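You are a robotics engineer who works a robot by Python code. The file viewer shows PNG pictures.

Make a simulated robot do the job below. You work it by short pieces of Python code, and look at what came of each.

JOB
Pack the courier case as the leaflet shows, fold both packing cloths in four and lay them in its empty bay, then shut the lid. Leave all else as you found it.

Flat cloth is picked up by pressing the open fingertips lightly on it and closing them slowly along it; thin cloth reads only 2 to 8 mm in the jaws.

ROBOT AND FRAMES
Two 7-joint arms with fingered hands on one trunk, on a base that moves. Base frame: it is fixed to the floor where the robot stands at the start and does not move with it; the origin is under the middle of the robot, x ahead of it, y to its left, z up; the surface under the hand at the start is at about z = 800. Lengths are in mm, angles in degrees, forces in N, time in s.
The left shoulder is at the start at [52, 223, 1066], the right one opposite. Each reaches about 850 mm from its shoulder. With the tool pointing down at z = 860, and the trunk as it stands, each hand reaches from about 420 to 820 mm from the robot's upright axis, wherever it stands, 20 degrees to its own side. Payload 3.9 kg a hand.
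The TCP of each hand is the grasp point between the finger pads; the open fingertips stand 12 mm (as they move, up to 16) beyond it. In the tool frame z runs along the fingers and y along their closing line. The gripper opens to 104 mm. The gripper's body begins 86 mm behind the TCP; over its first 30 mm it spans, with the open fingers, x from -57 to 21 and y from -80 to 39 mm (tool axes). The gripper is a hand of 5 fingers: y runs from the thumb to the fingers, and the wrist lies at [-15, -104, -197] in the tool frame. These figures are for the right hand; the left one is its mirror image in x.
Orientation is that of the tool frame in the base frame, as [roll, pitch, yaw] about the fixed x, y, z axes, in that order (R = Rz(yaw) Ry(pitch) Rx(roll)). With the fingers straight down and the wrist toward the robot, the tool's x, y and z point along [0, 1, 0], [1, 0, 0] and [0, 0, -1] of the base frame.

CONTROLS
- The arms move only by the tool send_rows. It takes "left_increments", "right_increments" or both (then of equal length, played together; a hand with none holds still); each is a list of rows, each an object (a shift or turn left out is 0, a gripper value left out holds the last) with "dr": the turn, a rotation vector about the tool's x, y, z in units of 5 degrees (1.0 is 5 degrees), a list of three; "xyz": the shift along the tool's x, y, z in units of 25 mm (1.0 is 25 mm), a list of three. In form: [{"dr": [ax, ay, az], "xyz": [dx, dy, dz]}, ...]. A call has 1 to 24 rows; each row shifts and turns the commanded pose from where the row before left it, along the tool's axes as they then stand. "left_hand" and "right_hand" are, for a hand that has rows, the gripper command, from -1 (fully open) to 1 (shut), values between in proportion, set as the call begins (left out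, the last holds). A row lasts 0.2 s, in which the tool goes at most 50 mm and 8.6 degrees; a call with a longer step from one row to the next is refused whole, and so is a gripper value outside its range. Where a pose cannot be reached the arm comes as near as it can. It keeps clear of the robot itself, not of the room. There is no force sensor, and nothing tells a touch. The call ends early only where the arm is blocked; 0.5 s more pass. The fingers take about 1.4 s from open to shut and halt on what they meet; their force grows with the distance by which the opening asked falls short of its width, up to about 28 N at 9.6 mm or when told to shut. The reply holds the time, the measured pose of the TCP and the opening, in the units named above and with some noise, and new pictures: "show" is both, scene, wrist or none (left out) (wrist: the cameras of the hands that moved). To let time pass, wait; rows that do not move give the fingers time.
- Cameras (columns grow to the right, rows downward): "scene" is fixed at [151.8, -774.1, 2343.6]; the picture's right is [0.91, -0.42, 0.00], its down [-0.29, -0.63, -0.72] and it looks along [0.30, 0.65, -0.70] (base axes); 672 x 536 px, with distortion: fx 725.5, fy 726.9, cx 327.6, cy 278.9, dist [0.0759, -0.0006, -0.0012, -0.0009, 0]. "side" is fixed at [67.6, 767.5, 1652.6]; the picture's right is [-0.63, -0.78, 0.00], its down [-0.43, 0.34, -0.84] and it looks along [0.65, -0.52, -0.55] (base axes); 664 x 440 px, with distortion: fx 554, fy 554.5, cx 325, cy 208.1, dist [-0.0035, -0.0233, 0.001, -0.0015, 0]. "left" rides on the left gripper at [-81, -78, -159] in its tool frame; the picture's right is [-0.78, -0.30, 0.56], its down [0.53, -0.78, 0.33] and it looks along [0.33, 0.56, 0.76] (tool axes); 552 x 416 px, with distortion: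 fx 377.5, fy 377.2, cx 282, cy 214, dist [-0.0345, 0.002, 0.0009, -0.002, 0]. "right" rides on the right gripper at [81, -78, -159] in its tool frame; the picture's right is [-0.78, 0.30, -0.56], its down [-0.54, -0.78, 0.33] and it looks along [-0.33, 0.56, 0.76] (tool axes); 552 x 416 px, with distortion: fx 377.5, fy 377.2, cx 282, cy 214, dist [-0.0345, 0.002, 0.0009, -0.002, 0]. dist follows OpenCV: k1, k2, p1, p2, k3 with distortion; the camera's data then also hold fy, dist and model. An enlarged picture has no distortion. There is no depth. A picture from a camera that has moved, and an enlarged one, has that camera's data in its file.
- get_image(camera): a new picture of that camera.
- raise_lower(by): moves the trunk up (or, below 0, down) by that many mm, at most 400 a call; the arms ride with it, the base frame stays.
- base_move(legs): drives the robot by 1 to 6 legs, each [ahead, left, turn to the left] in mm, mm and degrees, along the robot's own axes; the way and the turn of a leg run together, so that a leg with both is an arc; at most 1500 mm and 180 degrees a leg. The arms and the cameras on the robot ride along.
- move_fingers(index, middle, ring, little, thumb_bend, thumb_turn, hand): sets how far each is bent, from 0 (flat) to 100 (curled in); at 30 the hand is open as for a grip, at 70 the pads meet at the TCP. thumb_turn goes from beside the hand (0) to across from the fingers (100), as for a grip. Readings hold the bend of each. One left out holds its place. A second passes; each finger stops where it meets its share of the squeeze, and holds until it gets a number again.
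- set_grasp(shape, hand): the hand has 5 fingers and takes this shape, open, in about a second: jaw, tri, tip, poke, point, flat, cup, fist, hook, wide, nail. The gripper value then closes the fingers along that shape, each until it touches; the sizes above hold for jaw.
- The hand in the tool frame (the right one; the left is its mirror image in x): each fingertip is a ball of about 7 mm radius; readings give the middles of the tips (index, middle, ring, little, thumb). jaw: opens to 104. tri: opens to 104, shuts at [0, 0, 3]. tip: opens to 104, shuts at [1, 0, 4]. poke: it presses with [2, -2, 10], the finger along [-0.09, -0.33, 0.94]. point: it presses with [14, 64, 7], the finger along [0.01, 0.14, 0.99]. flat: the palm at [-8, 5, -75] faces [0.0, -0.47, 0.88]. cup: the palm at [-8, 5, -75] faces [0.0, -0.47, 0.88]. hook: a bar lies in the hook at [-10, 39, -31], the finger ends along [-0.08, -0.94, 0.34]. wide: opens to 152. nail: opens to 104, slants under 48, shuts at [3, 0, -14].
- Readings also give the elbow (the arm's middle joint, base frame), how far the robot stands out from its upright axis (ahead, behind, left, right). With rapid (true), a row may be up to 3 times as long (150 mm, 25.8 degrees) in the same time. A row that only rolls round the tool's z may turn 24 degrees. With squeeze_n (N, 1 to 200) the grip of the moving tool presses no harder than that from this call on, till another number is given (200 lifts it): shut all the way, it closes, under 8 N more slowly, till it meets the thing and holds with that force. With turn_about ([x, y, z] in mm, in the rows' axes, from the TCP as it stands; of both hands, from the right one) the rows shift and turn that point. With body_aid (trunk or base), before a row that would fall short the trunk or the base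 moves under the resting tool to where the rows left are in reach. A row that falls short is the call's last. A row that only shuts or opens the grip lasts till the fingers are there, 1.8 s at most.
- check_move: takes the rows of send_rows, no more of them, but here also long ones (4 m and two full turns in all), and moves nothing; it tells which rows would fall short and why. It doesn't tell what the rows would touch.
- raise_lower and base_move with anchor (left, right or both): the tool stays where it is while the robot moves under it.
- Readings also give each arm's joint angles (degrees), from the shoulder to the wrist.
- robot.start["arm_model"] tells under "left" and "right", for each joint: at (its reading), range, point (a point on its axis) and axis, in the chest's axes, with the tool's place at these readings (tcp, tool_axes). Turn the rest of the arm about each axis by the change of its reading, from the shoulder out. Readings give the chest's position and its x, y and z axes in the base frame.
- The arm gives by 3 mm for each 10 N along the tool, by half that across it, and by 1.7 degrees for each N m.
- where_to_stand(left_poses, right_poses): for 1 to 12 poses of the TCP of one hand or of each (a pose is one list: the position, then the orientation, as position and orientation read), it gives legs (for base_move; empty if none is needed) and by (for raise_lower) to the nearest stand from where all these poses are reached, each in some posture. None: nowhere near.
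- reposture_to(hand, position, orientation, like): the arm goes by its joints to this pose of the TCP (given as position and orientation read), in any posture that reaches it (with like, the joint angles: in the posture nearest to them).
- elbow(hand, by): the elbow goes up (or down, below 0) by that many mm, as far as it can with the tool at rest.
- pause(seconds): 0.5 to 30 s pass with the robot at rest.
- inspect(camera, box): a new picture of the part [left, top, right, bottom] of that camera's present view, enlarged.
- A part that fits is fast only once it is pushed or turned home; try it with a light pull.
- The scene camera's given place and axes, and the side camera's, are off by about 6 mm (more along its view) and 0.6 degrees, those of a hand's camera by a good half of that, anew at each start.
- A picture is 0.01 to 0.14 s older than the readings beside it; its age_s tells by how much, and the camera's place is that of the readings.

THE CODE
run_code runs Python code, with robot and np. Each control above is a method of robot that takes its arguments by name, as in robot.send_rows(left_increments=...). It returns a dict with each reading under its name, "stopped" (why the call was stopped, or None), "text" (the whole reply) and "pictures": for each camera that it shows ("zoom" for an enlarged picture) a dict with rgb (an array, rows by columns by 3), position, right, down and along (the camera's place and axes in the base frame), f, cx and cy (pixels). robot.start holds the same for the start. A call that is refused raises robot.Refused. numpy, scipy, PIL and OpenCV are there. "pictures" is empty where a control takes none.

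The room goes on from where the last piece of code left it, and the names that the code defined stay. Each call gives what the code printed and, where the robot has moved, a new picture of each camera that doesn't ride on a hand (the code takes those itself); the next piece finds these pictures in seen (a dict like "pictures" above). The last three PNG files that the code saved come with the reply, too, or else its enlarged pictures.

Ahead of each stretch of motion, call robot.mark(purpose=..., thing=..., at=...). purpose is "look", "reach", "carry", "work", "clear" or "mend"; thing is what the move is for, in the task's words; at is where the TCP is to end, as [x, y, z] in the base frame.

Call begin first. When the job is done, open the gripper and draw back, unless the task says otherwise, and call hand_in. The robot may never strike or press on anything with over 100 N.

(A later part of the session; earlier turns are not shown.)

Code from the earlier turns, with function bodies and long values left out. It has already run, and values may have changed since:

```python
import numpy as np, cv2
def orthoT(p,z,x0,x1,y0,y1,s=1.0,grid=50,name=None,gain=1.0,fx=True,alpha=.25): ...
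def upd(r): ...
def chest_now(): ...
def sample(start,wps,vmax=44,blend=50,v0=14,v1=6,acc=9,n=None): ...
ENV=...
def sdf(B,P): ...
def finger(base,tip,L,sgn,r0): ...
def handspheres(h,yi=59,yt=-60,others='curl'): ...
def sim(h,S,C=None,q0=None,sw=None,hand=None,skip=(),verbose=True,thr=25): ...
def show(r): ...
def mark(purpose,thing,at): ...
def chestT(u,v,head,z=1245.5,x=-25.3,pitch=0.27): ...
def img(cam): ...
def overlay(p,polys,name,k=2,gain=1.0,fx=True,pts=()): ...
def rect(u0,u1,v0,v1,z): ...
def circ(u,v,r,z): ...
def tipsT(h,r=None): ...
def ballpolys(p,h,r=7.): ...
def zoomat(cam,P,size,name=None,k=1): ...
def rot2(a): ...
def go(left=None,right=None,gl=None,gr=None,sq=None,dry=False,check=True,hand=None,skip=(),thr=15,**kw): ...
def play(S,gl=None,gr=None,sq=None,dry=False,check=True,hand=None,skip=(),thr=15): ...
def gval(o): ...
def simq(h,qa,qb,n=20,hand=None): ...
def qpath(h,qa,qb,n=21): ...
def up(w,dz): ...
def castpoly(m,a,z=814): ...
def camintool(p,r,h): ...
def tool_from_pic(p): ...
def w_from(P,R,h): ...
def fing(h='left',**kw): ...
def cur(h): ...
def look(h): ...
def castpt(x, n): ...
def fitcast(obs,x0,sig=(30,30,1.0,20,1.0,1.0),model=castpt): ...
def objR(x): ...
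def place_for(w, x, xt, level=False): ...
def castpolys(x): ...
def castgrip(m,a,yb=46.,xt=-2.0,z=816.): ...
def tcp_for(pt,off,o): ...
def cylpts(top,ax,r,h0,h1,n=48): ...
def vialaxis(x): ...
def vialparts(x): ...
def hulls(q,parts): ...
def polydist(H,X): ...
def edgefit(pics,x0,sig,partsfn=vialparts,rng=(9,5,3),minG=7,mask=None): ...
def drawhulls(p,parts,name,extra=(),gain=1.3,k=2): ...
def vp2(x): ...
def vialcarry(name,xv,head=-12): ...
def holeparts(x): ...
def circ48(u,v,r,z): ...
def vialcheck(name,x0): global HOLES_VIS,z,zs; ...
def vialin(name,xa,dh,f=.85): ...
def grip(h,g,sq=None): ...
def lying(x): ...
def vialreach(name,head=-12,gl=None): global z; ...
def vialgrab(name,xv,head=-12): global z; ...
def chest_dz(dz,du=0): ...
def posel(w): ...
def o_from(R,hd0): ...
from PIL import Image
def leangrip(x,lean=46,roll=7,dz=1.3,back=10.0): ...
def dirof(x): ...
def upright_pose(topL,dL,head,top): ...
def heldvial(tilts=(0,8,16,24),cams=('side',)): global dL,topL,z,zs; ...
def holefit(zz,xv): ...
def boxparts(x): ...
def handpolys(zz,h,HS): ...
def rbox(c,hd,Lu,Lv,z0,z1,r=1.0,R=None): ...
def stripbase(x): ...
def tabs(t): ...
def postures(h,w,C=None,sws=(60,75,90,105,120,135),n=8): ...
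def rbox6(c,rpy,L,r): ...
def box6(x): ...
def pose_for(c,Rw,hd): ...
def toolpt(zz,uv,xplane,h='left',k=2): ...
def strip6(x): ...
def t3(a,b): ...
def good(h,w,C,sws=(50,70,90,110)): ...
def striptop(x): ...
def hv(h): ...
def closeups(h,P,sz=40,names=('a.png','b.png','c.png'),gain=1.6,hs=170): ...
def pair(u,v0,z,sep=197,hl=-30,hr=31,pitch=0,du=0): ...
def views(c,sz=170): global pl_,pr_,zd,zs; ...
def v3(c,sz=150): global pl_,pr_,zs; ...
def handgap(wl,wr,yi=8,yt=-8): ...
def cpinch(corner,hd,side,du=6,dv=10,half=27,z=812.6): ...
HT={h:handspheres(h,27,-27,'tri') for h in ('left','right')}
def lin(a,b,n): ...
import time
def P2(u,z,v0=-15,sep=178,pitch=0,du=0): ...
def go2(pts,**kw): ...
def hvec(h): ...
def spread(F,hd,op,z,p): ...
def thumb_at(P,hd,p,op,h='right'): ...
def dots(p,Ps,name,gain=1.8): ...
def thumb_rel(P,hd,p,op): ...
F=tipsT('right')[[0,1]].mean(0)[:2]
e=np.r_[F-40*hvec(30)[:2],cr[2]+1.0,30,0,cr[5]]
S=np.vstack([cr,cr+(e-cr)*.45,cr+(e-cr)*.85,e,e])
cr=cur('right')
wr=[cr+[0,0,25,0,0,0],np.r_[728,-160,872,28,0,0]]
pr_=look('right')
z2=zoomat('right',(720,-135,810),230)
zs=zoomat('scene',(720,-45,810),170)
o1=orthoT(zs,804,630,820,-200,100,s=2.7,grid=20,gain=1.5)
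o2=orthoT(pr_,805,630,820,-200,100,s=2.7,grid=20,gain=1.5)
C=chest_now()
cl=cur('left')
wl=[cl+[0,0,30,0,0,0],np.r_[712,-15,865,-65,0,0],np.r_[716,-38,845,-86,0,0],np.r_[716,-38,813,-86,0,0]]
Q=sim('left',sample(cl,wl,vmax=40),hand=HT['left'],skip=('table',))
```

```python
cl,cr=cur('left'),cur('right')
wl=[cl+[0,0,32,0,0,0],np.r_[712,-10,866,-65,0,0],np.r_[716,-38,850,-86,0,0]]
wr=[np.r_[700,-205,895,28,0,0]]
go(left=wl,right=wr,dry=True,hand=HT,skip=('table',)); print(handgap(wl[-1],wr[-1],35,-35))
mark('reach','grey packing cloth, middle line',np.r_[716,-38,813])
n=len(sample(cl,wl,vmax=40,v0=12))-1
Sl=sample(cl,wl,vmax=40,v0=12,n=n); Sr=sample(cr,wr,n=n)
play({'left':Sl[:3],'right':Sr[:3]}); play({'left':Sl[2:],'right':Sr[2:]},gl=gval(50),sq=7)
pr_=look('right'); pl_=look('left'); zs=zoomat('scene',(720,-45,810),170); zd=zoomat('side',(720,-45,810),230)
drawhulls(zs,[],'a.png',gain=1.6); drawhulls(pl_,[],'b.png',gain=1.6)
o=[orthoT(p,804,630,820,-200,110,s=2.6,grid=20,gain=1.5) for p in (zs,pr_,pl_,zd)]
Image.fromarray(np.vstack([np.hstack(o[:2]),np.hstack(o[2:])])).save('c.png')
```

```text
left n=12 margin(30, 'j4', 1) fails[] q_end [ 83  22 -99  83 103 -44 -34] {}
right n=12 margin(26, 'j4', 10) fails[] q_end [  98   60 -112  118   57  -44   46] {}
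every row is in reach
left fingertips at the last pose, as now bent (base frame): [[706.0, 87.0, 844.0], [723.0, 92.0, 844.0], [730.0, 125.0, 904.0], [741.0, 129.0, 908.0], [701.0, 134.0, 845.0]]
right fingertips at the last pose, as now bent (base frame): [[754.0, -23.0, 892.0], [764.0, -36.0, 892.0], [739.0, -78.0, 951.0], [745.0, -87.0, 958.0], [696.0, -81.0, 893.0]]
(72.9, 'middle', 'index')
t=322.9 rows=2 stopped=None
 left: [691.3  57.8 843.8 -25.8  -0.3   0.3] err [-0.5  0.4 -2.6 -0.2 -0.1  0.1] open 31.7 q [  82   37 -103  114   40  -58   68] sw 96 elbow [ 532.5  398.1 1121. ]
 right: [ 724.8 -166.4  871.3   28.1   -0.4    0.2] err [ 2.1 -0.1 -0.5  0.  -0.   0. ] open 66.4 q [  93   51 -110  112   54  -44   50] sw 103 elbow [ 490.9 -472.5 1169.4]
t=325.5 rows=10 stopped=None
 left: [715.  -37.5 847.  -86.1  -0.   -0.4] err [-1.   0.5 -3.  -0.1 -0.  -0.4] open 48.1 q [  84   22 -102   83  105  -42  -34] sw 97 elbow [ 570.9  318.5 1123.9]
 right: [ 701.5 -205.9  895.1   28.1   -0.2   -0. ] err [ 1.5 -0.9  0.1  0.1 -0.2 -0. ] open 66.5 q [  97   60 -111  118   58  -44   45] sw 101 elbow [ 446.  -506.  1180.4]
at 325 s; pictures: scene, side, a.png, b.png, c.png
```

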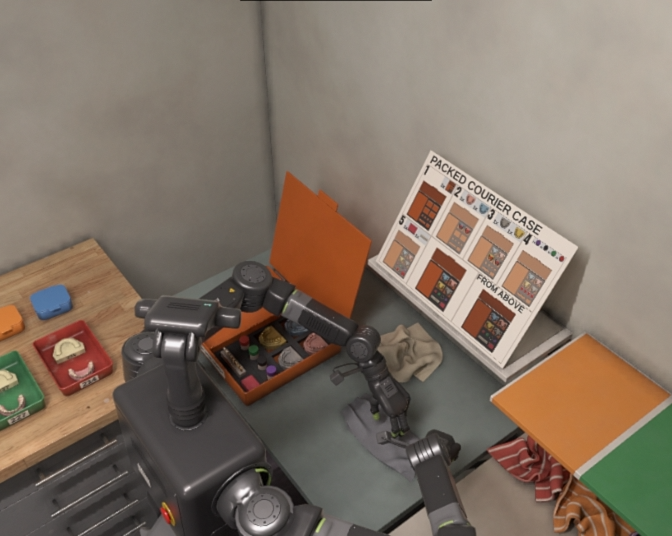

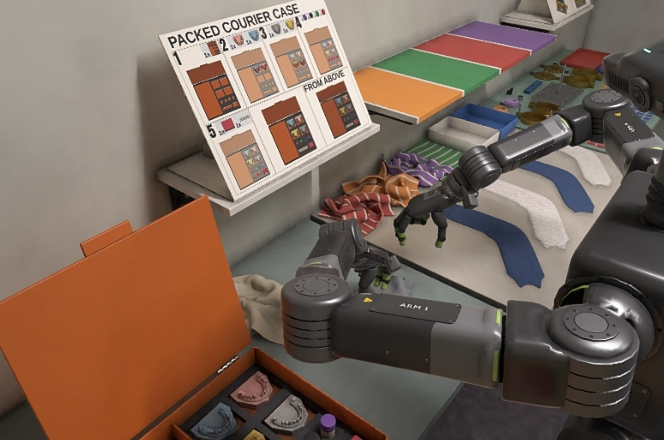

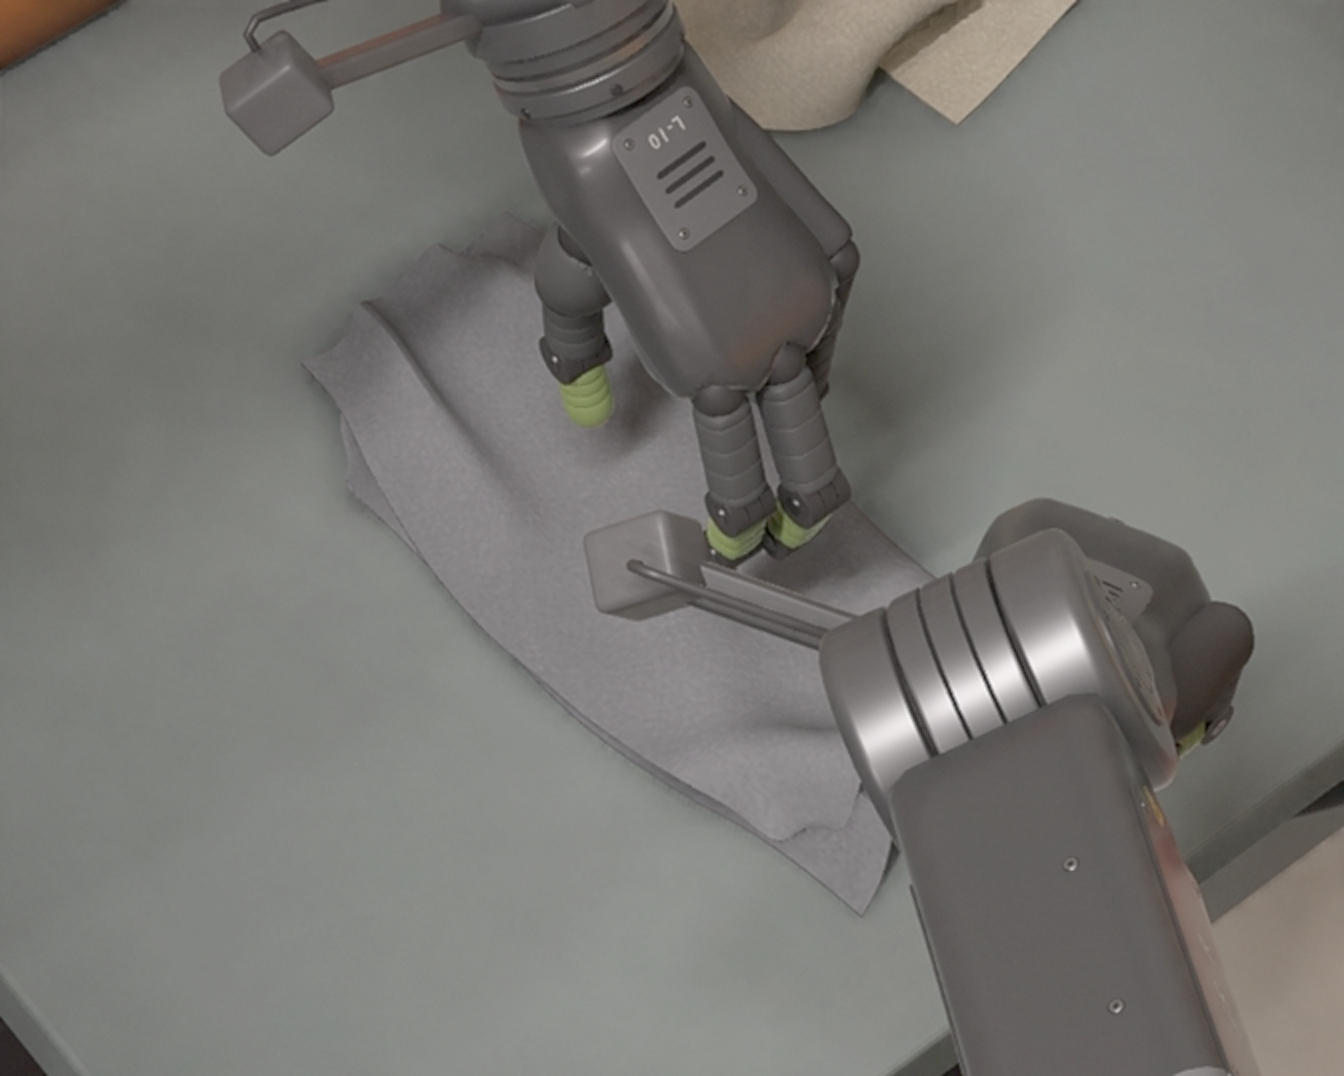

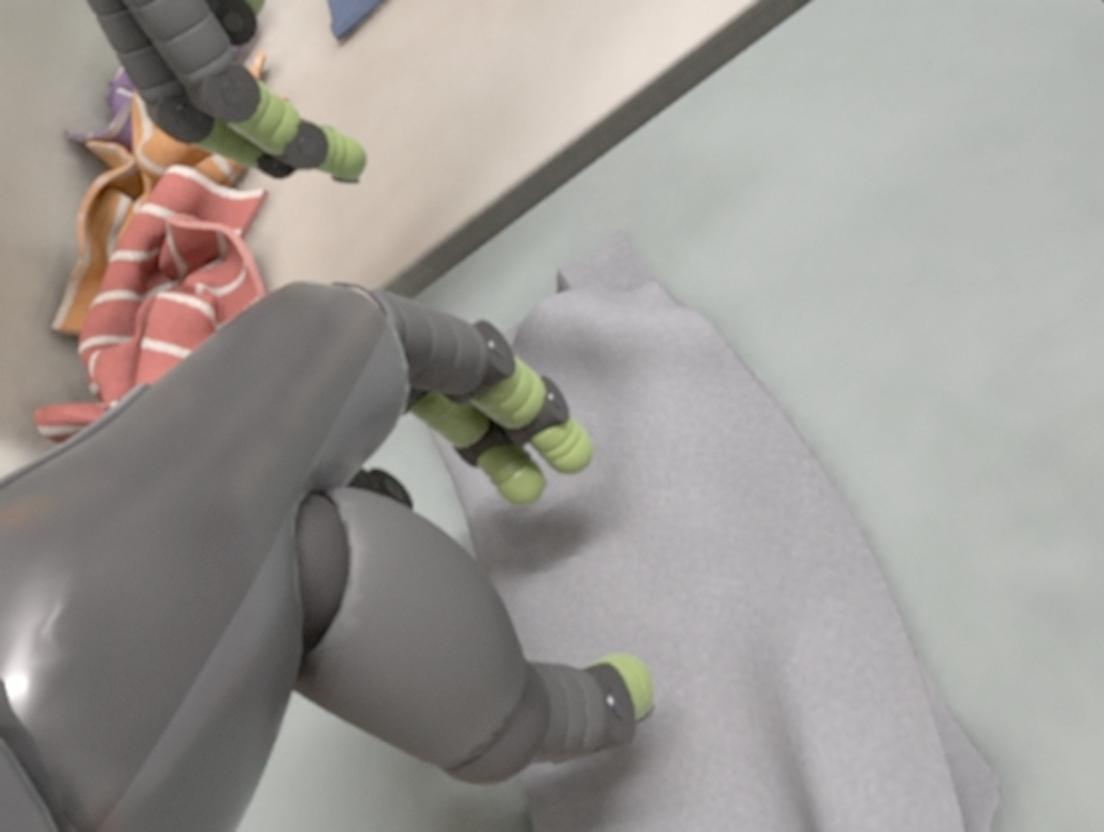

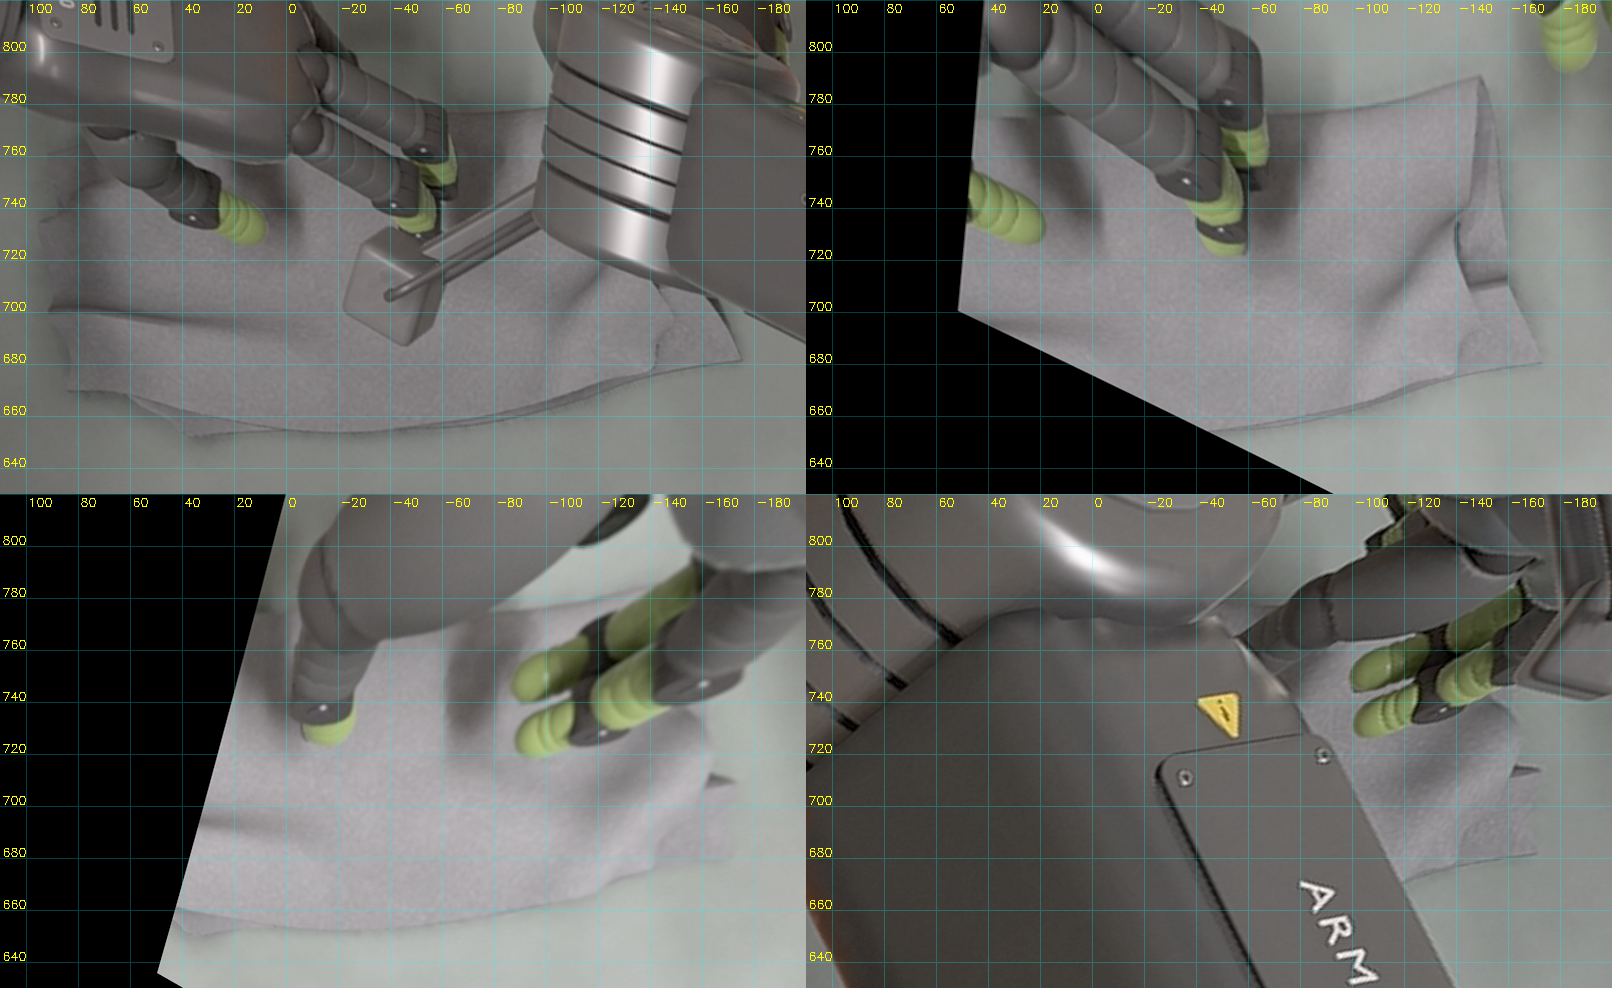

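```python
go(left=[np.r_[717,-33,826,-85.5,-.6,0],np.r_[717,-33,811.8,-85.5,-.6,0]],vmax=16,v0=10,v1=3,acc=5,blend=8)
print(tipsT('left')[[0,1,4]])
mark('work','grey packing cloth, second fold',np.r_[717,-33,960])
r=robot.send_rows(left_increments=[{}]*9,left_hand=1.,squeeze_n=7); upd(r); print(r['time_s'],r['left_opening'],np.array(r['left_fingertips'])[[0,1,4]],cur('left'))
time.sleep(.4)
pr_=look('right'); pl_=look('left'); zs=zoomat('scene',(720,-45,810),170)
drawhulls(zs,[],'a.png',gain=1.6); drawhulls(pl_,[],'b.png',gain=1.6); drawhulls(zoomat('right',(717,-33,815),260),[],'c.png',gain=1.6)
```

```text
t=326.8 rows=4 stopped=None
 left: [719.  -35.9 813.4 -85.5  -0.4   0.3] err [ 2.  -2.9  1.6 -0.   0.2  0.3] open 48.1 q [  81   21 -102   80  103  -40  -36] sw 97 elbow [ 572.2  315.2 1105.5]
[[712.6 -67.8 808.8]
 [731.4 -66.6 809.2]
 [716.3  -2.4 810.6]]
329.2 0.1 [[ -8.8   3.    3.5]
 [  8.9   6.3   4.1]
 [  3.9 -10.9   3.4]] [719.2 -35.9 813.5 -85.5  -0.5   0.3]
at 329 s; pictures: scene, side, a.png, b.png, c.png
```

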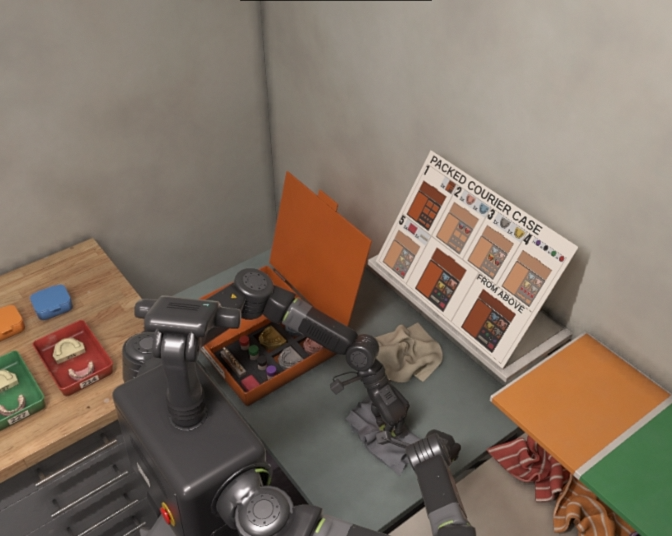

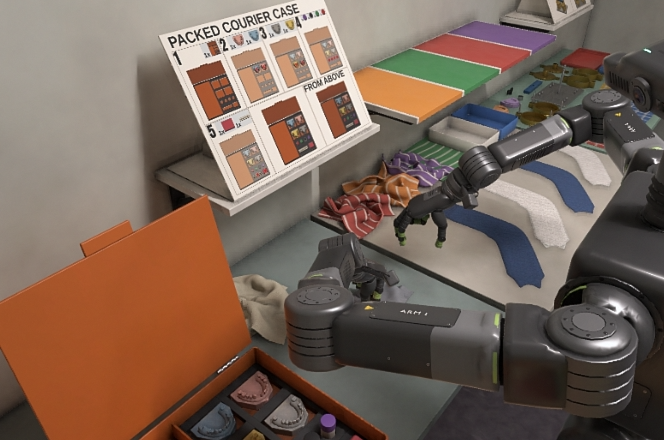

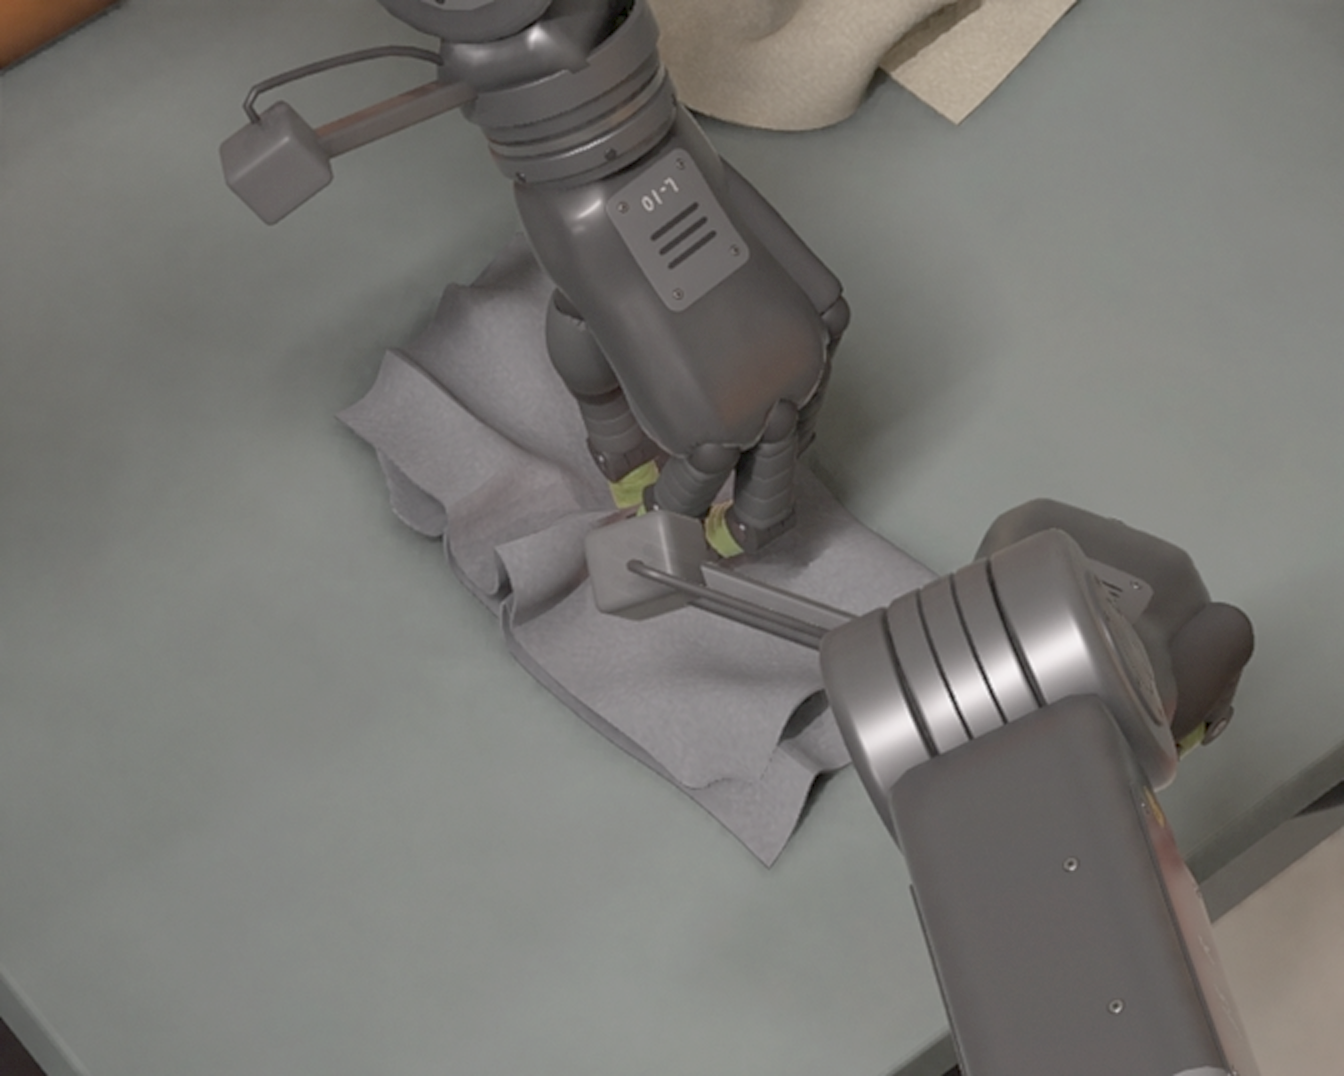

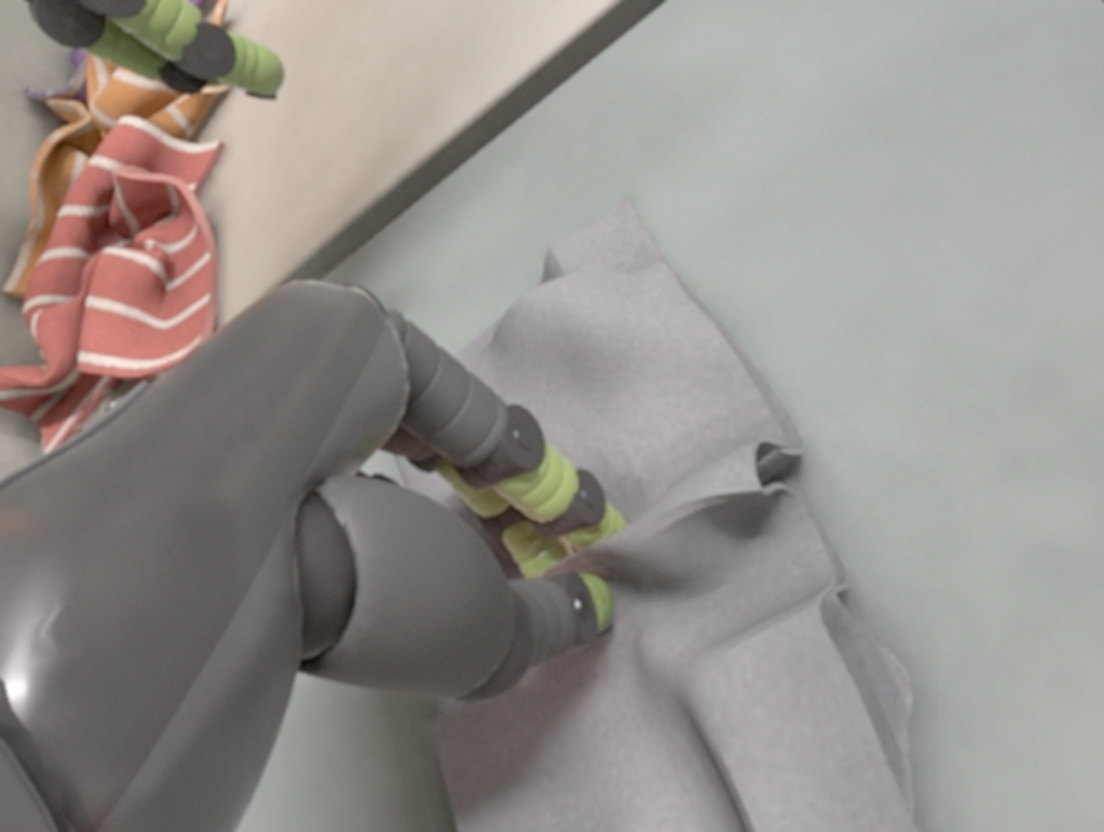

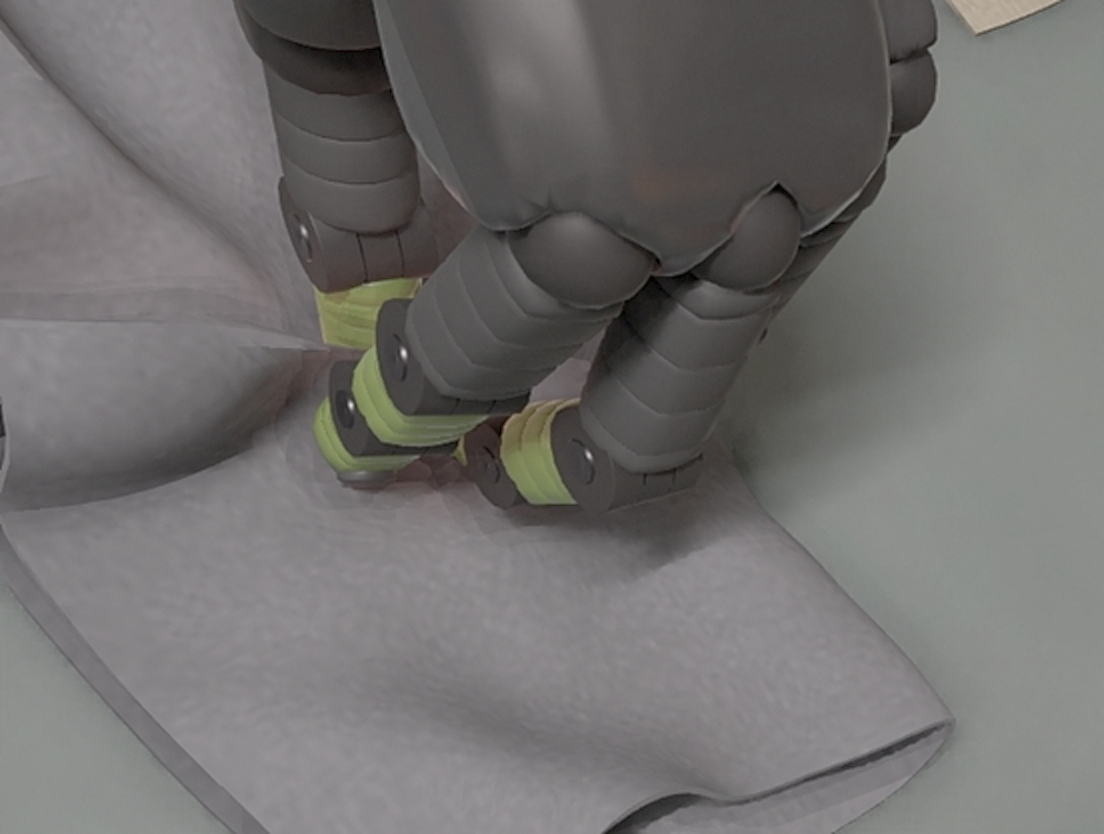

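```python
cl=cur('left')
go(left=[cl+[0,0,62,0,.5,0]],vmax=16,v0=6,v1=8,acc=5)
time.sleep(.3)
pr_=look('right'); pl_=look('left'); zs=zoomat('scene',(720,-35,830),130)
drawhulls(zs,[],'a.png',gain=1.6); drawhulls(pl_,[],'b.png',gain=1.6); drawhulls(pr_,[],'c.png',gain=1.6)
```

```text
t=330.8 rows=5 stopped=None
 left: [717.7 -33.1 873.4 -85.3  -0.1   0.3] err [-0.3  1.6 -2.6  0.2 -0.1  0.1] open 0.1 q [  87   23 -100   86  105  -44  -32] sw 97 elbow [ 572.4  328.4 1138.6]
at 331 s; pictures: scene, side, a.png, b.png, c.png
```

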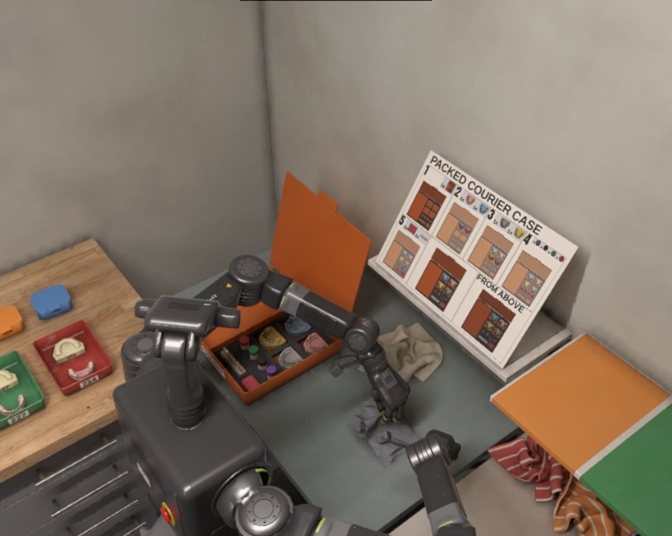

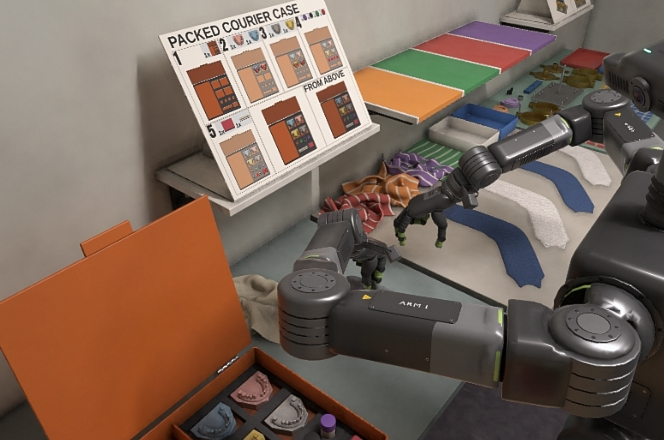

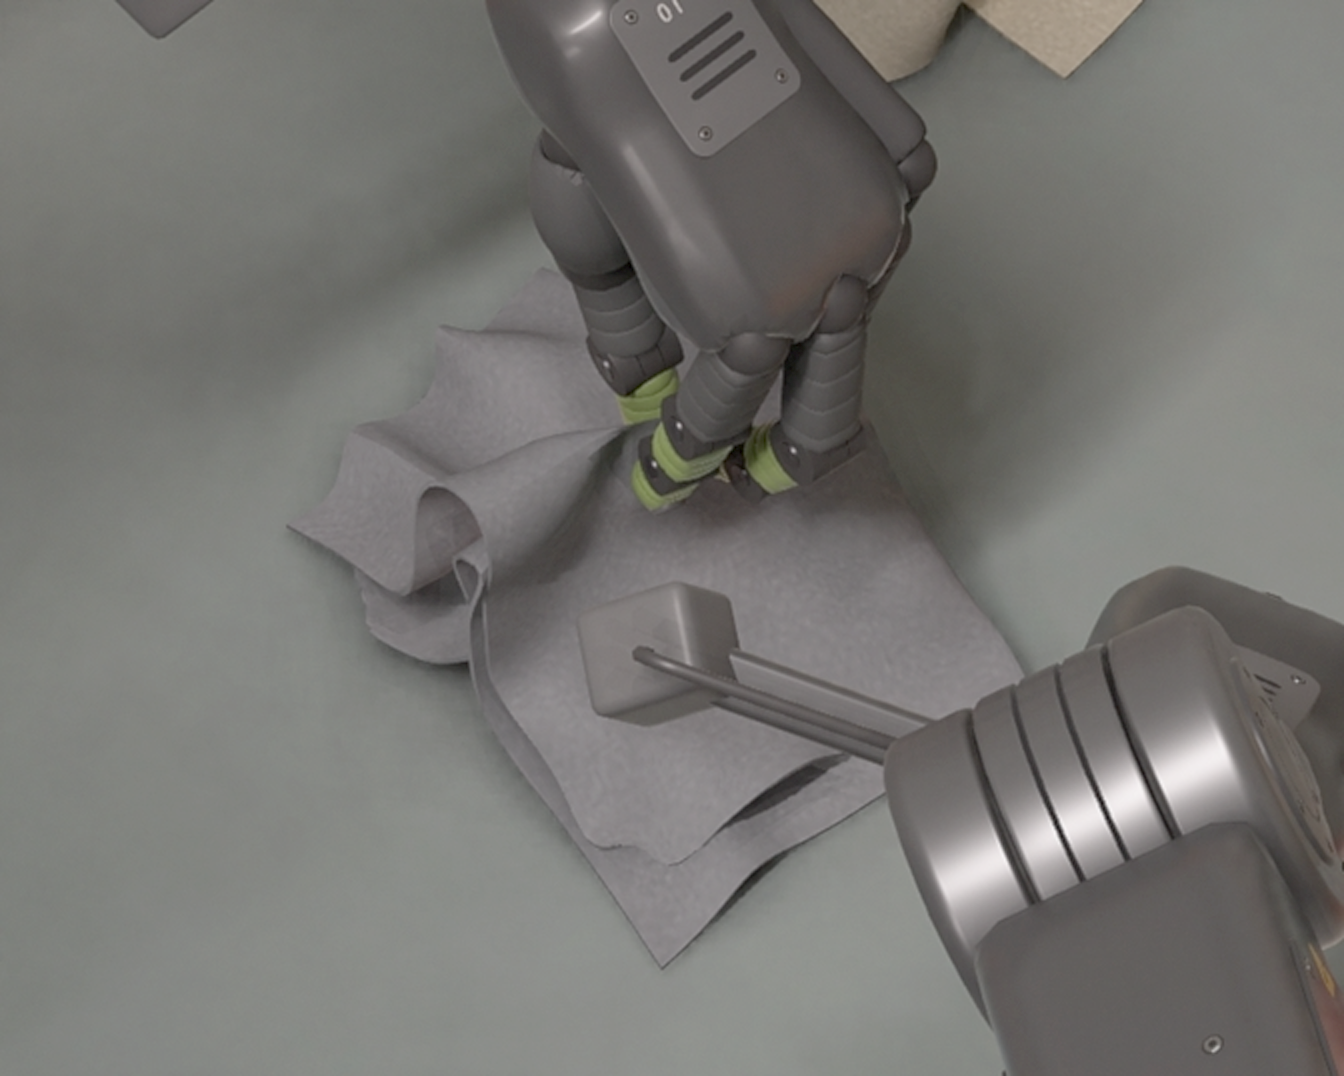

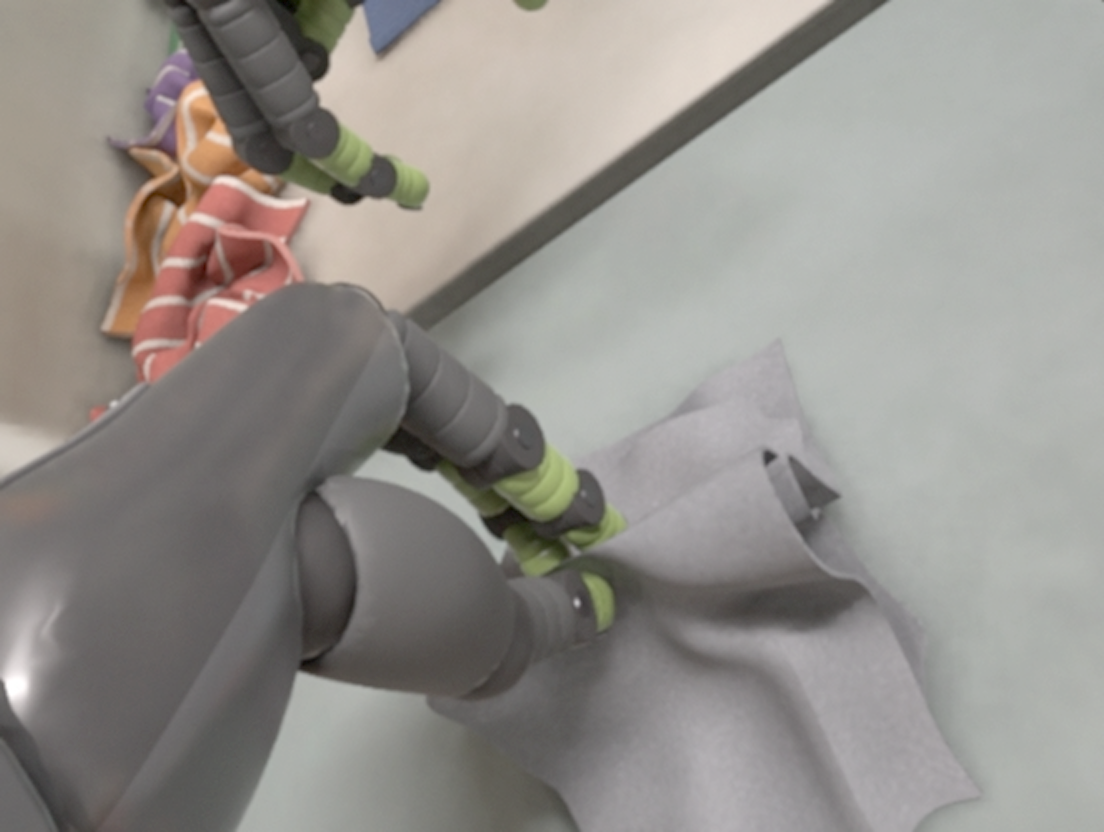

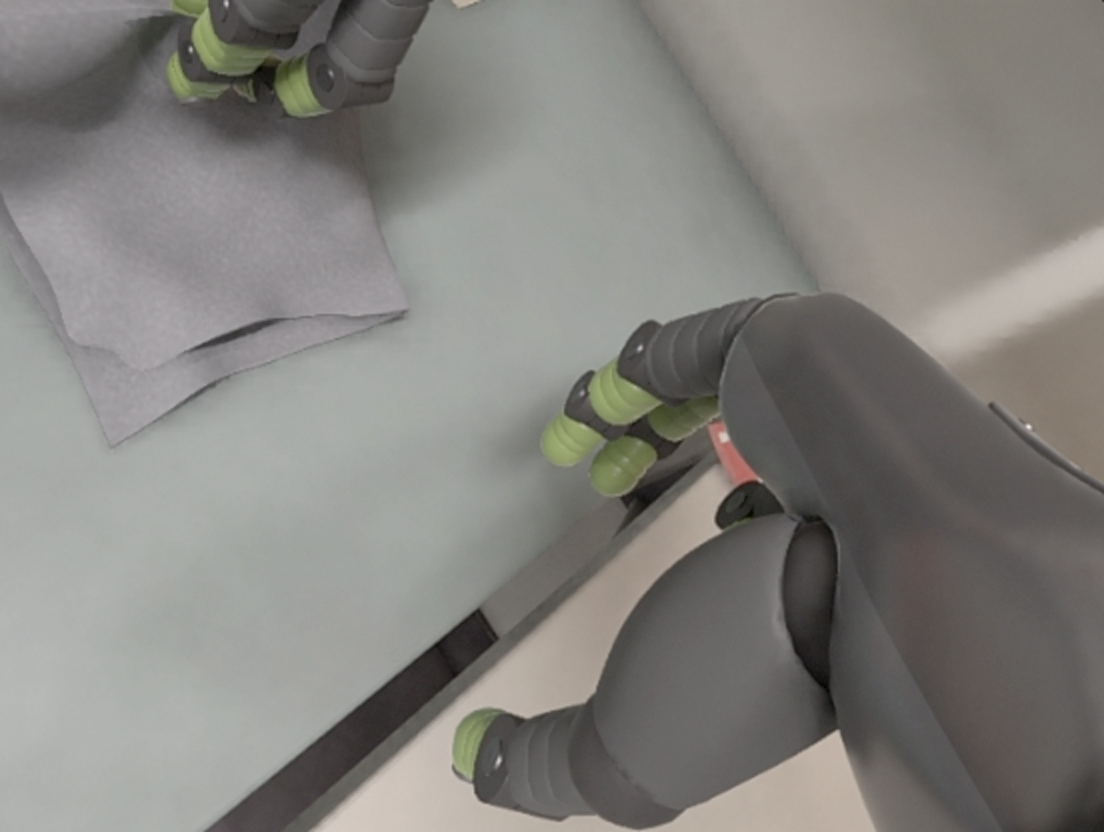

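```python
cl=cur('left')
go(left=[np.r_[716,-33,935,-85.5,0,0],np.r_[712,-15,985,-78,0,0]],vmax=26,v0=10,v1=8,acc=6,blend=25)
time.sleep(.6)
pr_=look('right'); pl_=look('left'); zs=zoomat('scene',(712,-15,925),110); zd=zoomat('side',(712,-15,925),130)
drawhulls(zs,[],'a.png',gain=1.7); drawhulls(zd,[],'b.png',gain=1.7); drawhulls(pl_,[],'c.png',gain=1.6)
```

```text
t=332.8 rows=7 stopped=None
 left: [713.5 -16.6 987.1 -78.1  -0.4   0. ] err [ 1.5 -1.6  2.1 -0.1 -0.4  0. ] open 0.1 q [100  28 -99  94 107 -49 -17] sw 99 elbow [ 559.5  353.7 1212.8]
at 334 s; pictures: scene, side, a.png, b.png, c.png
```

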